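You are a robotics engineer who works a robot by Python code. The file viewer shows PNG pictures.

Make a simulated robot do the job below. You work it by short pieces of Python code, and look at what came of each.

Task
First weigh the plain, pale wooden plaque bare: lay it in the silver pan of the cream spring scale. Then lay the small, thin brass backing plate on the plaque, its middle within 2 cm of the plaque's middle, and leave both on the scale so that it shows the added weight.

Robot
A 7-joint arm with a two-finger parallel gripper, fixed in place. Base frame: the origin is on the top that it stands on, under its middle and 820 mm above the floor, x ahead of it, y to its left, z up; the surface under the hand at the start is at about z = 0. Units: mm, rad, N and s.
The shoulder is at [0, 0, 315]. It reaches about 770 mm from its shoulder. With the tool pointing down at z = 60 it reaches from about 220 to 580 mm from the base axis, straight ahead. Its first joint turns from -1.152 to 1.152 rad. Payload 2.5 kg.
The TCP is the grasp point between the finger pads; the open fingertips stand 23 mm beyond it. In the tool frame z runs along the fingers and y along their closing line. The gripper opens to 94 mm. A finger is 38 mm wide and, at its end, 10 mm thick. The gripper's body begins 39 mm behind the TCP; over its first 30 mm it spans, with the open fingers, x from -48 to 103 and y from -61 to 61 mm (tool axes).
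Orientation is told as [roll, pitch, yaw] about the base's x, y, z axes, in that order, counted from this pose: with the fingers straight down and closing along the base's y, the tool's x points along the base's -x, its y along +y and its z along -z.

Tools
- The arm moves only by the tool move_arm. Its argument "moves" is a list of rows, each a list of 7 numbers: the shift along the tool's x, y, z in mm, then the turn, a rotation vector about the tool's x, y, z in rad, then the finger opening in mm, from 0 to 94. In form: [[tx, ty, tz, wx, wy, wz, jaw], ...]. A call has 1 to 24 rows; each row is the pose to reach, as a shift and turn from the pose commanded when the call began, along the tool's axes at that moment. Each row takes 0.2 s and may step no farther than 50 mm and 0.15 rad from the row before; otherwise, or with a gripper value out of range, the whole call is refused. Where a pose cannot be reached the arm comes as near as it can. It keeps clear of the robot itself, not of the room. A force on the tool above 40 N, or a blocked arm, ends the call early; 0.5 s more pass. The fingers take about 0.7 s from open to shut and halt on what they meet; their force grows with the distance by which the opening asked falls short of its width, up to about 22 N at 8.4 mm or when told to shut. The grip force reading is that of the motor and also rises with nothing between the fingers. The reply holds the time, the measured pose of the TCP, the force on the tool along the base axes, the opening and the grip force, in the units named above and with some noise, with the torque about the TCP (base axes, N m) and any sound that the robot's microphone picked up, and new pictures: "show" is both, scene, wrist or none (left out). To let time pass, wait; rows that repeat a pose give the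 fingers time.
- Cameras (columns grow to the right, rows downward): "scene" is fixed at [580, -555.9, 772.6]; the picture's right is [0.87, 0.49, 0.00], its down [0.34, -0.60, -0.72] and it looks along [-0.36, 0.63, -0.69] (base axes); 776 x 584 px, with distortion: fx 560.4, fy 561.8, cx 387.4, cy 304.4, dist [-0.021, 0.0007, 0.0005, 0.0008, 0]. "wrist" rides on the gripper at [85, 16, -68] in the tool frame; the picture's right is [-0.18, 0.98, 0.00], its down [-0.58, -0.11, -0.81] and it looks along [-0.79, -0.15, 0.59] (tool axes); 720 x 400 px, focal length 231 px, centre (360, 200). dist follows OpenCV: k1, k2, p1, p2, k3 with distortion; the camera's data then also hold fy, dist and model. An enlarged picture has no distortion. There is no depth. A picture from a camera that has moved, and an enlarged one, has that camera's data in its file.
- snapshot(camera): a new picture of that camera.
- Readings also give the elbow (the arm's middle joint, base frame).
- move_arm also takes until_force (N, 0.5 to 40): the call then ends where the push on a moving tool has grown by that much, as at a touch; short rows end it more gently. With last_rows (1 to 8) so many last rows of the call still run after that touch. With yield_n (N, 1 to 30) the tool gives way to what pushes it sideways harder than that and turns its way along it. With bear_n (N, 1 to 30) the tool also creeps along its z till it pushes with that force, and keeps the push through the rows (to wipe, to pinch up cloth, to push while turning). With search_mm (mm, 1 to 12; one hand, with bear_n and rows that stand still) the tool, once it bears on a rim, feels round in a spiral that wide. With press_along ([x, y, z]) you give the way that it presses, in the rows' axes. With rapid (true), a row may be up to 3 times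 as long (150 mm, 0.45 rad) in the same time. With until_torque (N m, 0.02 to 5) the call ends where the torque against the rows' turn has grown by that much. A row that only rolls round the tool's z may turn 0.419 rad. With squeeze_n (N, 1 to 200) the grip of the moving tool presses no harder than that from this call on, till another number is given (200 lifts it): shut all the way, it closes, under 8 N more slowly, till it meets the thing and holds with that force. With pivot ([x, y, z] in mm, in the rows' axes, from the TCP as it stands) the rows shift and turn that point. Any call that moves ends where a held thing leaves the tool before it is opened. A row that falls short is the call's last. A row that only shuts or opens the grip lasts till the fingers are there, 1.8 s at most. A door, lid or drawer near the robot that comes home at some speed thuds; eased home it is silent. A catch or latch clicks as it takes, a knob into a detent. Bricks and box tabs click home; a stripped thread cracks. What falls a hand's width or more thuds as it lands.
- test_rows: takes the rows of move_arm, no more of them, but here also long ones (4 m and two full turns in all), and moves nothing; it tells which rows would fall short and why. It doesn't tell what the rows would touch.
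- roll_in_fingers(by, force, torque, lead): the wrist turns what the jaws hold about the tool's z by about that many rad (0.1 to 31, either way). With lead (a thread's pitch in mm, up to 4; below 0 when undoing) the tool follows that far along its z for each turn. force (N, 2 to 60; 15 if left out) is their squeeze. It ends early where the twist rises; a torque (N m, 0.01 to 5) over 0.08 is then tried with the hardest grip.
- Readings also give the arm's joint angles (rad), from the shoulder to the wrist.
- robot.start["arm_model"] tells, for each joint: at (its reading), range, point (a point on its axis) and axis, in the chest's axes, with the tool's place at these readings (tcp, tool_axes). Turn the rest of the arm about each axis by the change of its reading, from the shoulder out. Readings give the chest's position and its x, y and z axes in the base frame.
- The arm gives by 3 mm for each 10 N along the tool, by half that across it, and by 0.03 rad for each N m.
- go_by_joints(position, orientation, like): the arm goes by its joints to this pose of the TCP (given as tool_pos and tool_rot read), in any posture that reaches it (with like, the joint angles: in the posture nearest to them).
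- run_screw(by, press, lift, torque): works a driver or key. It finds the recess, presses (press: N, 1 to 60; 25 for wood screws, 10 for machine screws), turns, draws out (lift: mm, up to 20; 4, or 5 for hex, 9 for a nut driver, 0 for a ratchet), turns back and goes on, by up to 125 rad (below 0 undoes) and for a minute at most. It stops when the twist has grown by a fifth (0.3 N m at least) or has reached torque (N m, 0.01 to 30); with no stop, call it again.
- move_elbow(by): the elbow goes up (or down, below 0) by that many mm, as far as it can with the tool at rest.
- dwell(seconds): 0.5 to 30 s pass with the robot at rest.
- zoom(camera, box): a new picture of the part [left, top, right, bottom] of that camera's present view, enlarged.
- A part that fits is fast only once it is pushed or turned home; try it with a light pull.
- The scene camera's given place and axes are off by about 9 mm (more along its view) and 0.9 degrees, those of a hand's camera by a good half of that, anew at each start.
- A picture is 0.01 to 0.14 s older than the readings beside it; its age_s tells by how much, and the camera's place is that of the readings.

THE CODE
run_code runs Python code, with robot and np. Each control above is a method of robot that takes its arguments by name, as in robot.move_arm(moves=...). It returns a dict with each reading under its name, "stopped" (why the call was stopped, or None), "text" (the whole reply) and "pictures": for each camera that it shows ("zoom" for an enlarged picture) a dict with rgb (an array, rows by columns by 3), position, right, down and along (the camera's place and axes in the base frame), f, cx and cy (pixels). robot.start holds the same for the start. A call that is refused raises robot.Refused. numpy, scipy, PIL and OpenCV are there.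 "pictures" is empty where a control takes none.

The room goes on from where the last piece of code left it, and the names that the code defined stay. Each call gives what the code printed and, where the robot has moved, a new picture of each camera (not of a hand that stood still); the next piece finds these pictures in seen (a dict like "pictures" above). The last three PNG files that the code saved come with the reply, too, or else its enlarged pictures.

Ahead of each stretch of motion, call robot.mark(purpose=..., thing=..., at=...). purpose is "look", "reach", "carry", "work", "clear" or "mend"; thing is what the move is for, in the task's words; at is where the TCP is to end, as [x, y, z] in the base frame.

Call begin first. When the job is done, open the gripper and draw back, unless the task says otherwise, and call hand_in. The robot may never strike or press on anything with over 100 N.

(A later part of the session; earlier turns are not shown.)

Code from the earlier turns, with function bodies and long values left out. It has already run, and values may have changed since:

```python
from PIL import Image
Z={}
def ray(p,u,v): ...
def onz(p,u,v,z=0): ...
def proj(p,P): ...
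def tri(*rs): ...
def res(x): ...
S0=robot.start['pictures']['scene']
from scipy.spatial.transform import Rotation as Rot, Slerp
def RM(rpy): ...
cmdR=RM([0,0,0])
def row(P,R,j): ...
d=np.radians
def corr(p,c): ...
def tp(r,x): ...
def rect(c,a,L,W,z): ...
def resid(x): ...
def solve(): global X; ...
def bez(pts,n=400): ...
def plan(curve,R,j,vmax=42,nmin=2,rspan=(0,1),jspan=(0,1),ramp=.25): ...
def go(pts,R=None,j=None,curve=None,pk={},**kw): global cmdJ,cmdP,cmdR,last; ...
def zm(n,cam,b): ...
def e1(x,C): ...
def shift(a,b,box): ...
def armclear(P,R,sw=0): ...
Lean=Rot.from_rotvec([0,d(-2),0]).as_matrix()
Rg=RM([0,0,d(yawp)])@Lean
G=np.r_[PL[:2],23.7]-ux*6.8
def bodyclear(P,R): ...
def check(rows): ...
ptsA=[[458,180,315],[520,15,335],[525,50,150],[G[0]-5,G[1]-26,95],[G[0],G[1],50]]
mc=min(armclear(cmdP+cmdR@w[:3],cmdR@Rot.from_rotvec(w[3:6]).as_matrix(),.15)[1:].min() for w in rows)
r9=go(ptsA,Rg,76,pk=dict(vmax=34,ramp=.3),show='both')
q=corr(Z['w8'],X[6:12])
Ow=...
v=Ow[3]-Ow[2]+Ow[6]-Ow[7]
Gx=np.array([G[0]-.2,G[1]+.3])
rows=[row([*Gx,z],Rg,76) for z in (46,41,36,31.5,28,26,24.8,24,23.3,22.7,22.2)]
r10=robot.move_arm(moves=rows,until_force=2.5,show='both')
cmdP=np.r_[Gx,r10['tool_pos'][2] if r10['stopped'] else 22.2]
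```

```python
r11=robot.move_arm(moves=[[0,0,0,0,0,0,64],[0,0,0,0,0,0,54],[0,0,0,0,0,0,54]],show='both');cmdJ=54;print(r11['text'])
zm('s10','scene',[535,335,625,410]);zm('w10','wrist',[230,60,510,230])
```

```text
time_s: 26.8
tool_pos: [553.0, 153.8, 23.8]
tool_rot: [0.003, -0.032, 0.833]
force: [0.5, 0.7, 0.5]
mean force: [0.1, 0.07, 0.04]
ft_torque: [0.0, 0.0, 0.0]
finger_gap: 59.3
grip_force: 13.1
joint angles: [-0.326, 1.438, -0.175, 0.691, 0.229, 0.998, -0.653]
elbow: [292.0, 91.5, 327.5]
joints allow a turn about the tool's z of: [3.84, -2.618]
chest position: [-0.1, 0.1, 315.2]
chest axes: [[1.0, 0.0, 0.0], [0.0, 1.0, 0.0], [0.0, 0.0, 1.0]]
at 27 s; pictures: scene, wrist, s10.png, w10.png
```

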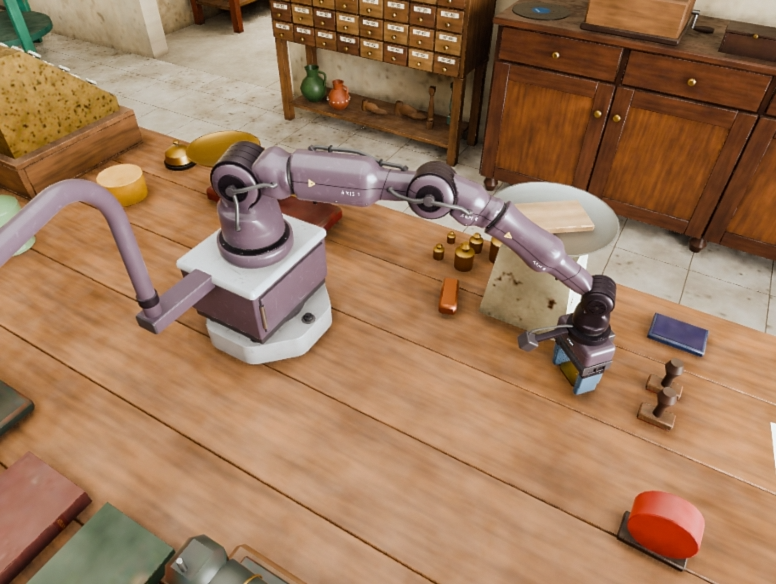

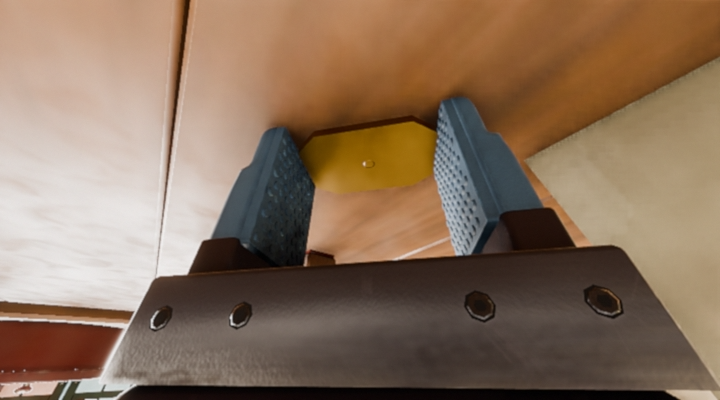

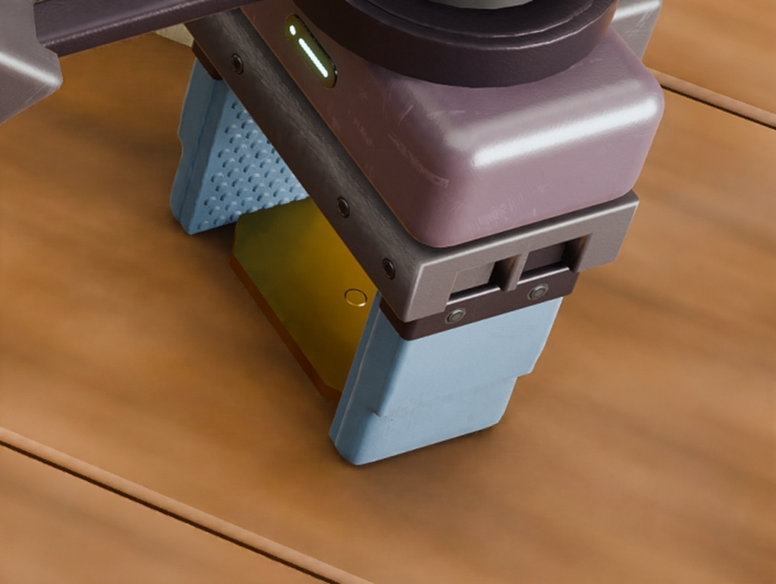

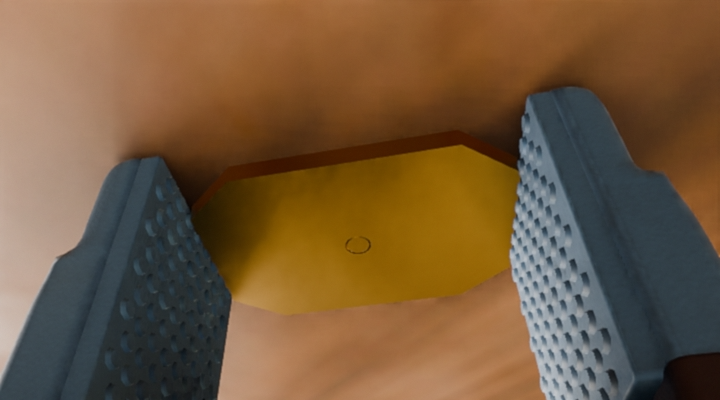

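```python
Rp=RM([0,0,d(37)])@Lean
Tp=np.array([430,280])-7.8*np.array([np.cos(d(37)),np.sin(d(37))])
ptsB=[[cmdP[0],cmdP[1],95],[535,55,110],[525,15,290],[460,170,330],[Tp[0],Tp[1],315],[Tp[0],Tp[1],260]]
rows=plan(bez([cmdP]+ptsB),Rp,54,vmax=30,ramp=.3);check(rows)
mc=min(armclear(cmdP+cmdR@w[:3],cmdR@Rot.from_rotvec(w[3:6]).as_matrix(),.15)[2:].min() for w in rows);print(mc)
t=robot.test_rows(moves=rows)['text'];print(t)
if mc>17 and 'every row' in t:
    robot.mark(purpose='carry',thing='brass backing plate',at=[float(Tp[0]),float(Tp[1]),248])
    r12=go(ptsB,Rp,54,pk=dict(vmax=30,ramp=.3),show='both')
    zm('s11','scene',[485,160,625,270]);zm('w11','wrist',[230,60,510,230])
```

```text
[554.06 154.54  25.79] [582.32  13.64  84.41  36.65  74.53] 10
[553.95 153.99  32.04] [580.84  16.86  78.16  33.25  68.79] 11
[553.5  151.65  42.2 ] [577.91  22.14  68.02  30.46  60.05] 13
[552.35 146.04  55.66] [573.16  28.24  54.75  32.63  50.36] 18
[550.25 136.69  71.85] [566.6   40.16  39.54  37.62  43.45] 27
[547.03 124.49  91.08] [558.57  57.11  25.18  43.94  44.42] 39
[542.4  111.14 114.27] [549.54  77.24  23.94  50.32  52.85] 53
[536.42  99.94 140.16] [540.75  98.57  29.69  54.67  59.51] 64
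[529.22  93.26 167.25] [532.95 119.78  31.55  55.42  62.02] 72
[520.69  92.31 194.74] [526.28 139.88  28.15  53.3   63.97] 75
[510.88  97.78 221.25] [520.85 158.07  18.71  58.32  71.38] 78
[500.07 109.54 245.21] [516.75 173.8    3.98  69.96  82.46] 84
[488.65 126.66 265.36] [514.   187.    20.98  84.86  95.72] 92
[476.99 147.83 281.04] [512.54 197.94  36.18  98.56 109.37] 100
[465.37 171.81 292.  ] [512.27 206.93  47.14 108.72 119.24] 109
[453.97 197.58 298.06] [513.02 214.09  53.21 114.78 124.52] 114
[443.64 222.64 298.87] [514.37 218.79  54.01 115.63 124.82] 115
[435.39 243.71 294.97] [515.63 220.24  50.64 114.31 120.65] 111
[429.36 259.78 287.39] [516.19 217.92  48.94 111.53 112.89] 104
[425.69 269.88 277.58] [515.66 211.75  47.79 106.47 102.96] 94
[424.14 274.23 268.26] [514.33 203.92  45.79 100.33  93.6 ] 84
[423.79 275.24 262.09] [513.13 198.47  43.92  95.66  87.42] 78
[423.77 275.31 260.  ] [512.66 196.61  43.21  93.98  85.33] 76
3.98066777177008
every row is in reach
at 27 s; pictures: scene, wrist
```

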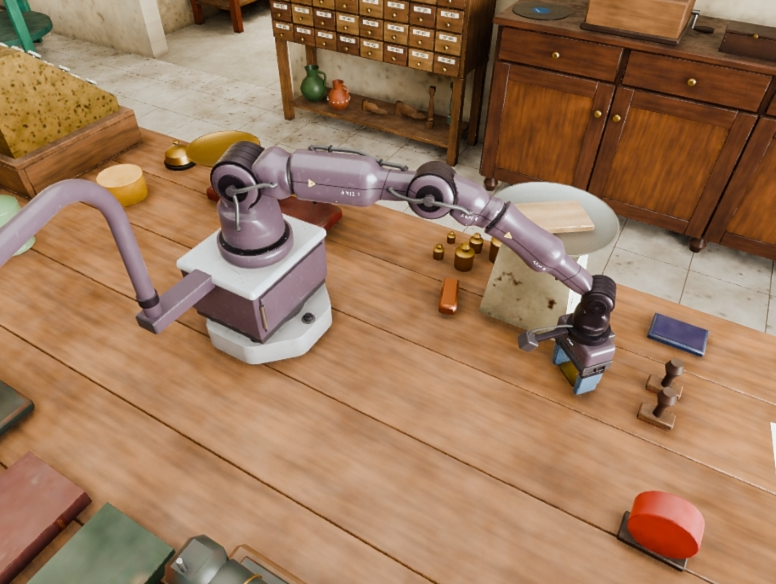

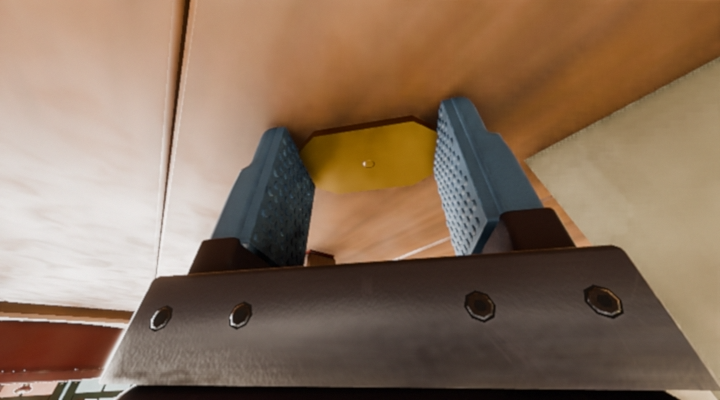

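```python
ptsB=[[cmdP[0],cmdP[1],95],[535,55,110],[545,-5,320],[475,150,350],[Tp[0],Tp[1],315],[Tp[0],Tp[1],260]]
rows=plan(bez([cmdP]+ptsB),Rp,54,vmax=32,ramp=.3)
mc=min(armclear(cmdP+cmdR@w[:3],cmdR@Rot.from_rotvec(w[3:6]).as_matrix(),.15)[2:].min() for w in rows);print(mc)
t=robot.test_rows(moves=rows)['text'];print(t)
if mc>17 and 'every row' in t:
    robot.mark(purpose='carry',thing='brass backing plate',at=[float(Tp[0]),float(Tp[1]),248])
    r12=go(ptsB,Rp,54,pk=dict(vmax=32,ramp=.3),show='both')
    zm('s11','scene',[485,160,625,270]);zm('w11','wrist',[230,60,510,230])
```

```text
23.33462436124727
every row is in reach
22 rows
time_s: 31.6
tool_pos: [424.7, 275.4, 260.3]
tool_rot: [0.005, -0.033, 0.643]
force: [-0.5, -0.1, -0.3]
ft_torque: [0.0, 0.05, 0.03]
finger_gap: 59.3
grip_force: 13.2
joint angles: [-0.698, 0.71, -0.202, 1.283, 0.155, 1.131, -0.164]
elbow: [170.0, 134.6, 524.2]
joints allow a turn about the tool's z of: [3.491, -3.316]
chest position: [-0.1, 0.1, 315.2]
chest axes: [[1.0, 0.0, 0.0], [0.0, 1.0, 0.0], [0.0, 0.0, 1.0]]
at 32 s; pictures: scene, wrist, s11.png, w11.png
```

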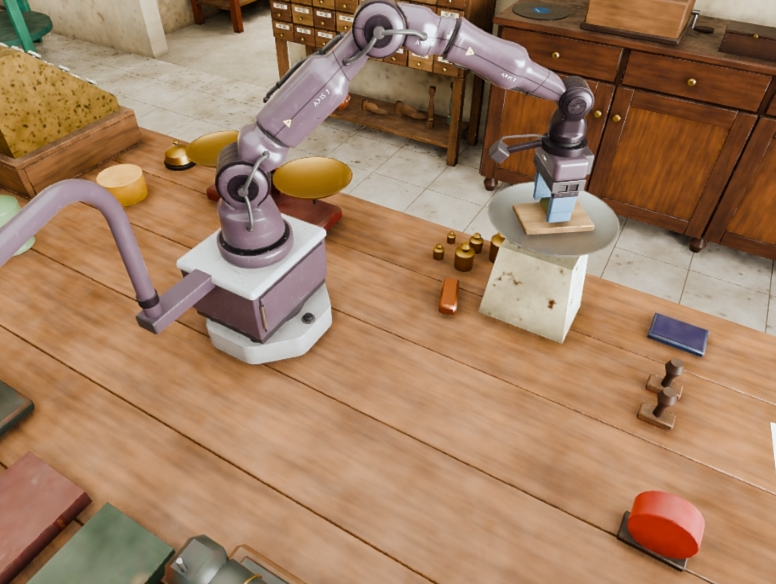

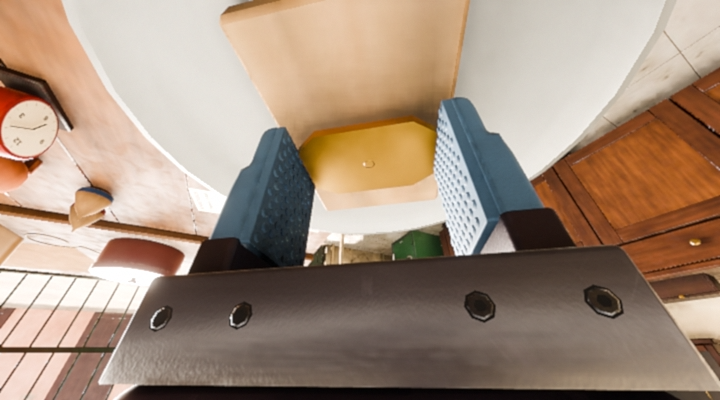

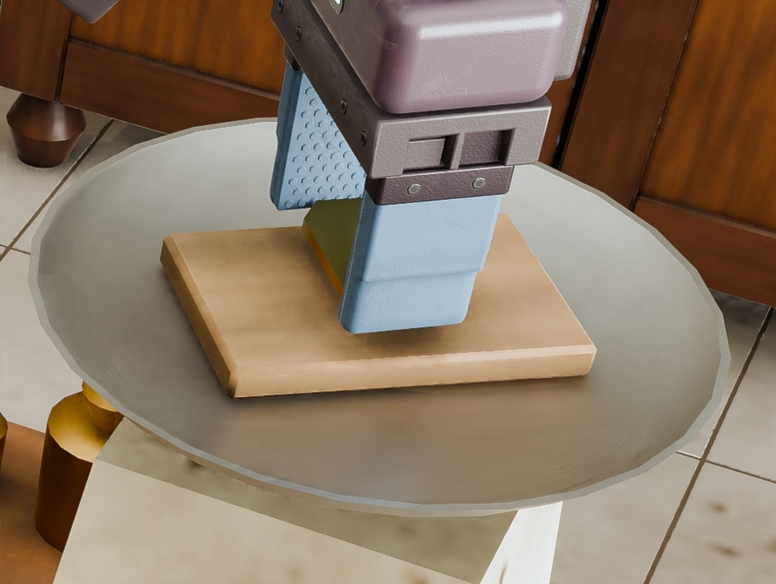

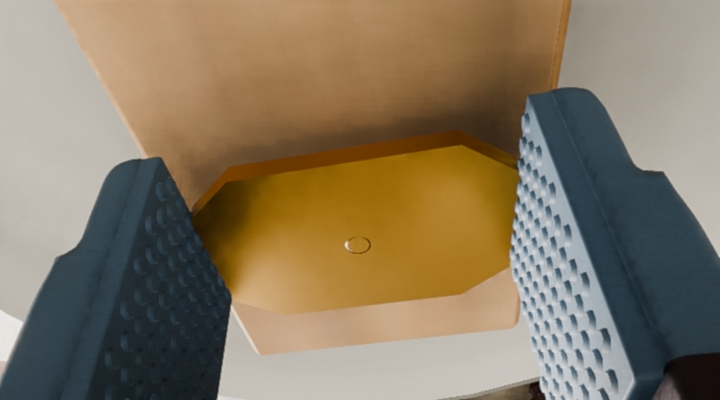

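```python
q=corr(Z['s11'],X[:6])
cs=np.array([onz(q,*uv,224.7) for uv in [(173,235),(502,213),(590,344),(235,363)]]);print(cs.mean(0),onz(corr(Z['w11'],X[6:12]),357,245,240))
rows=[row([*Tp,z],Rp,54) for z in (257.5,254.5,252,250.2,249,248,247.1,246.3,245.5,244.7,244)]
r13=robot.move_arm(moves=rows,until_force=2,show='both');print(r13['text'])
cmdP=np.r_[Tp,r13['tool_pos'][2] if r13['stopped'] else 244]
zm('s12','scene',[485,160,625,270]);print(shift(Z['s11'],Z['s12'],(150,105,250,150)))
```

```text
[428.99 280.63 224.7 ] [428.02 280.01 240.  ]
time_s: 34.0
tool_pos: [425.1, 273.9, 248.6]
tool_rot: [0.005, -0.033, 0.645]
force: [0.3, 0.6, 0.8]
ft_torque: [-0.08, 0.0, 0.03]
finger_gap: 59.3
grip_force: 13.1
joint angles: [-0.696, 0.724, -0.199, 1.299, 0.155, 1.101, -0.166]
elbow: [171.0, 134.3, 524.3]
joints allow a turn about the tool's z of: [3.491, -3.316]
chest position: [-0.1, 0.1, 315.2]
chest axes: [[1.0, 0.0, 0.0], [0.0, 1.0, 0.0], [0.0, 0.0, 1.0]]
stopped in row 9: the force on the tool changed by as much as was asked; the commanded pose now lies on the row's line, as far along as the tool got
(np.float64(2.39999999999997), np.float64(0.9947825610705062))
at 34 s; pictures: scene, wrist, s12.png
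```

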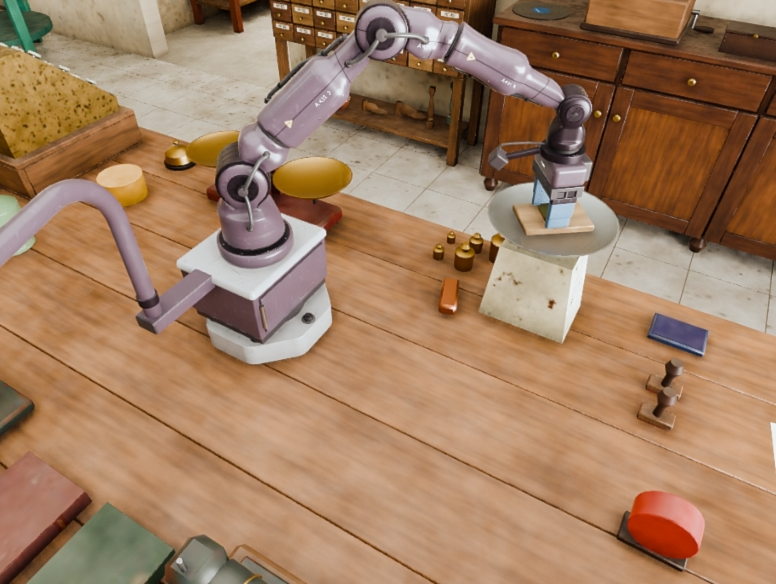

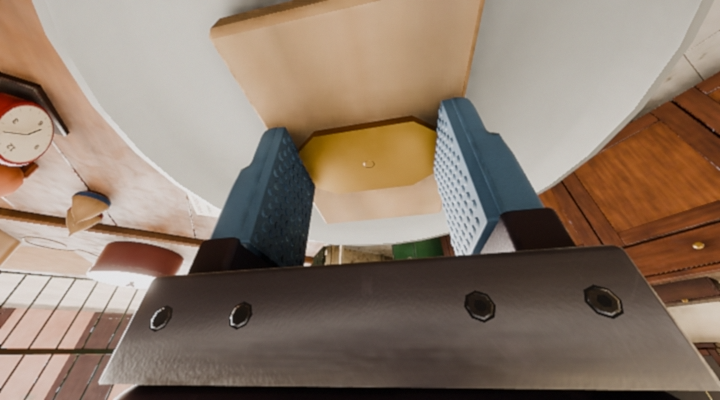

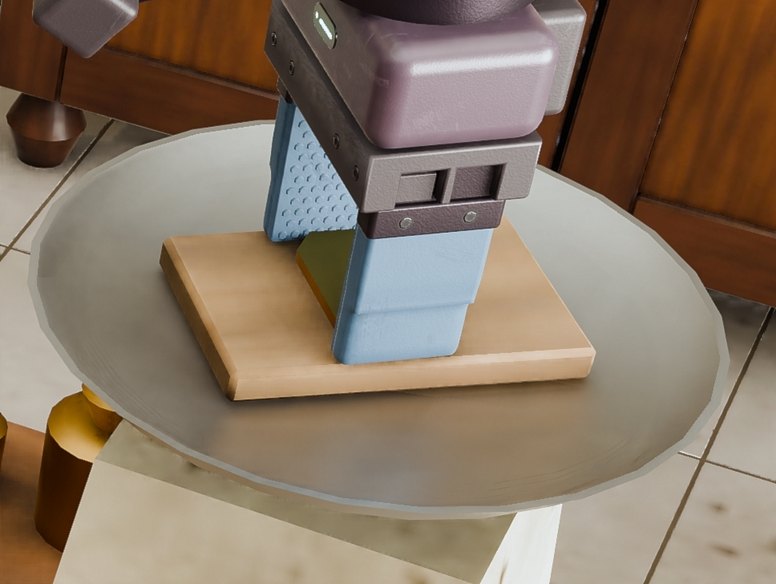

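```python
E=np.array([375,240,375.])
robot.mark(purpose='clear',thing='brass backing plate',at=E.tolist())
cmdJ=69
rows=[row(cmdP+[0,0,.3],Rp,69),row(cmdP+[0,0,.8],Rp,69)]+plan(bez([cmdP+[0,0,.8],cmdP+[0,0,60],cmdP+[0,0,100],E]),Rp,94,vmax=26,ramp=.4,jspan=(.05,.7))
r14=robot.move_arm(moves=rows,show='both');print(r14['text']);cmdP=E;cmdJ=94
zm('s13','scene',[485,160,625,270]);print(shift(Z['s11'],Z['s13'],(150,105,250,150)))
zm('s14','scene',[505,185,605,250])
S1=r14['pictures']['scene']['rgb']
Image.fromarray(np.clip(np.abs(S1.astype(int)-S0['rgb'])*3,0,255).astype(np.uint8)).save('diff.png')
```

```text
time_s: 37.1
tool_pos: [375.8, 240.3, 374.1]
tool_rot: [0.004, -0.031, 0.644]
force: [0.0, 0.5, -0.6]
ft_torque: [0.01, 0.01, -0.03]
finger_gap: 92.2
grip_force: 0.1
joint angles: [-0.719, 0.401, -0.211, 1.388, 0.093, 1.33, -0.14]
elbow: [108.8, 89.9, 583.4]
joints allow a turn about the tool's z of: [3.316, -2.967]
chest position: [-0.1, 0.1, 315.2]
chest axes: [[1.0, 0.0, 0.0], [0.0, 1.0, 0.0], [0.0, 0.0, 1.0]]
(np.float64(1.1999999999999744), np.float64(0.9960903843510113))
at 37 s; pictures: scene, wrist, s13.png, s14.png, diff.png
```

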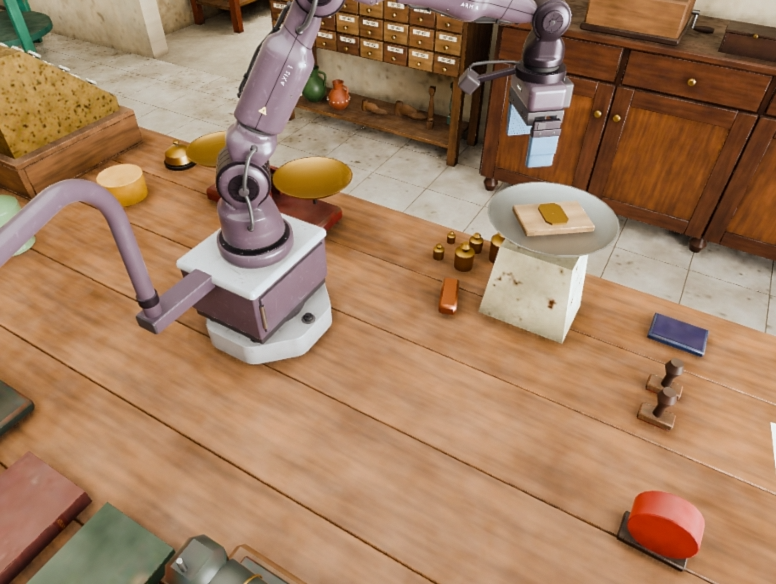

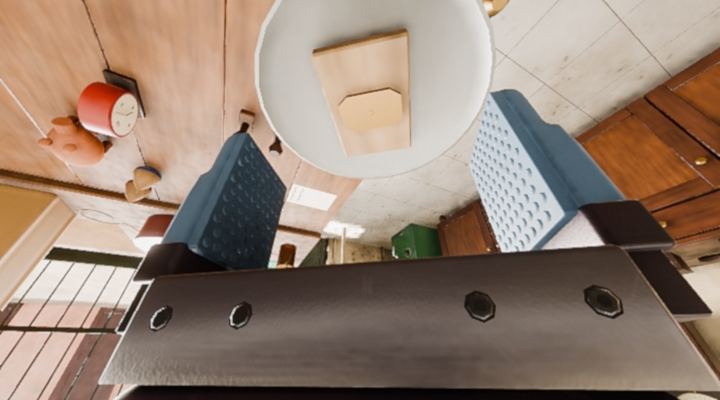

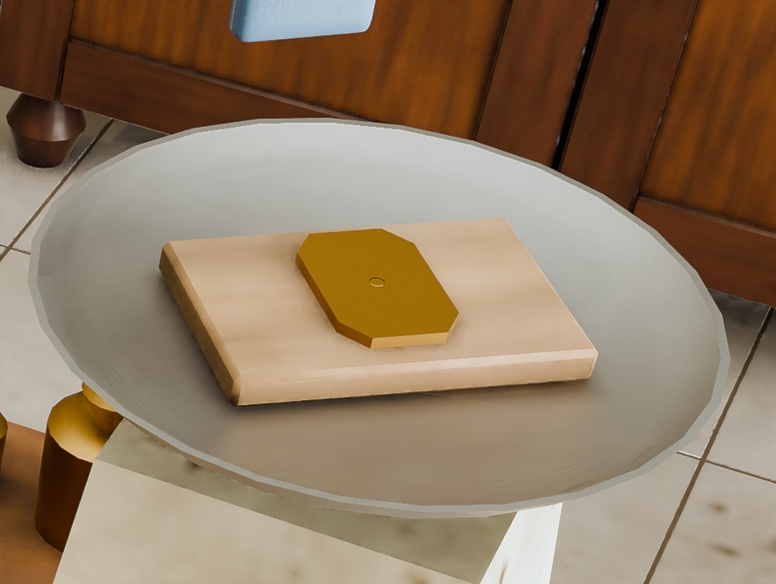

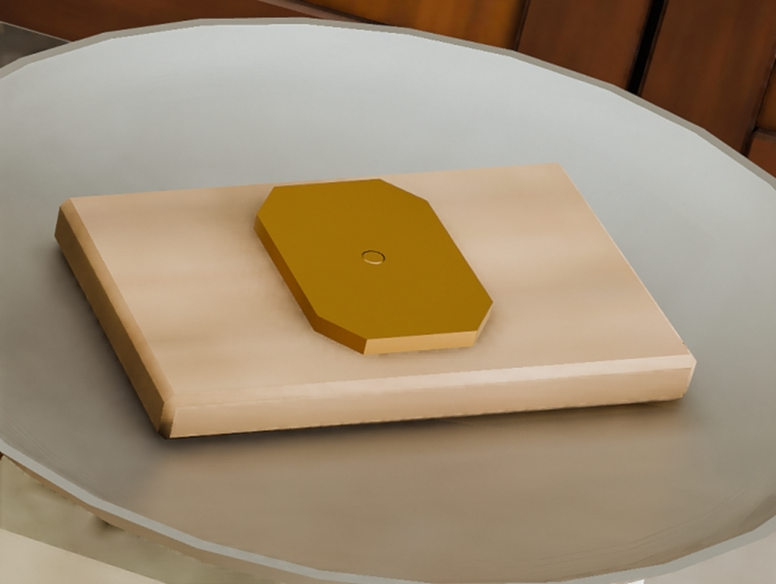

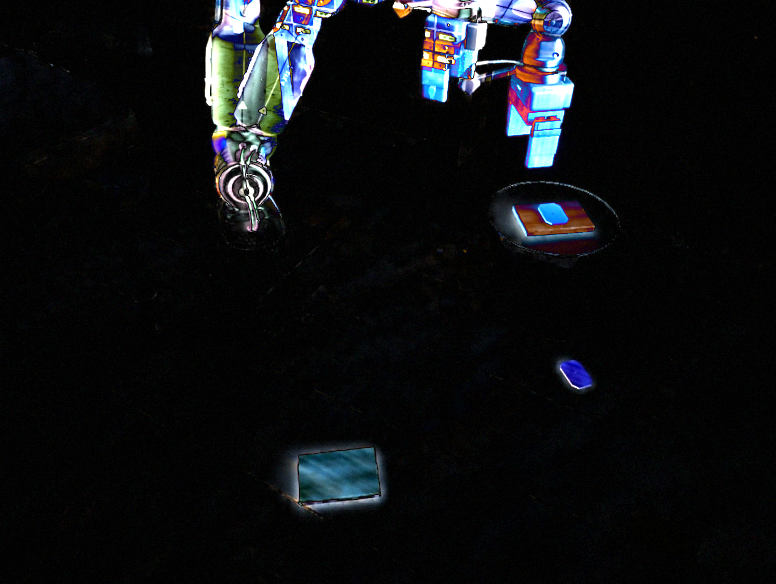

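```python
q=corr(Z['s14'],X[:6])
cs=np.array([onz(q,*uv,224.3) for uv in [(72,198),(557,163),(688,354),(178,394)]]);pc=onz(q,373,257,227.8)
print(cs.mean(0),pc,np.linalg.norm(cs.mean(0)[:2]-pc[:2]))
zm('s15','scene',[505,185,605,250]);print(shift(Z['s14'],Z['s15'],(40,150,720,450)))
zm('w15','wrist',[240,0,510,190])
```

```text
[430.79 277.78 224.3 ] [429.52 278.95 227.8 ] 1.7283449723280855
(np.float64(-2.1316282072803006e-14), np.float64(0.9996375230351485))
at 37 s; pictures: s15.png, w15.png
```

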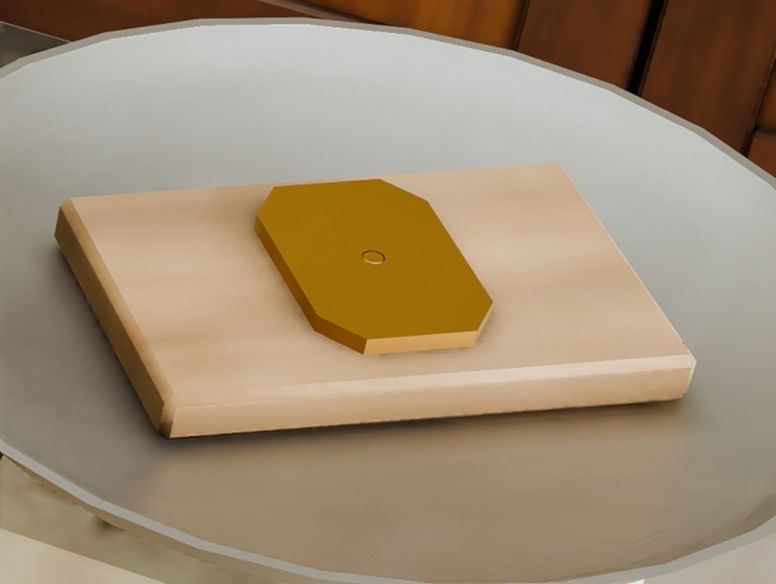

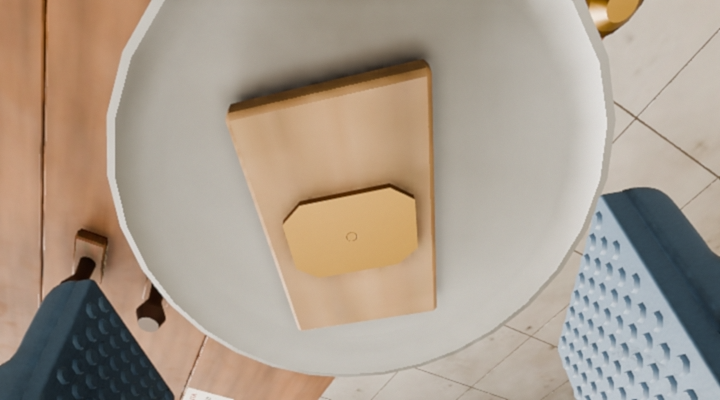

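Request:
hand_in()

```text
Handed in.
```

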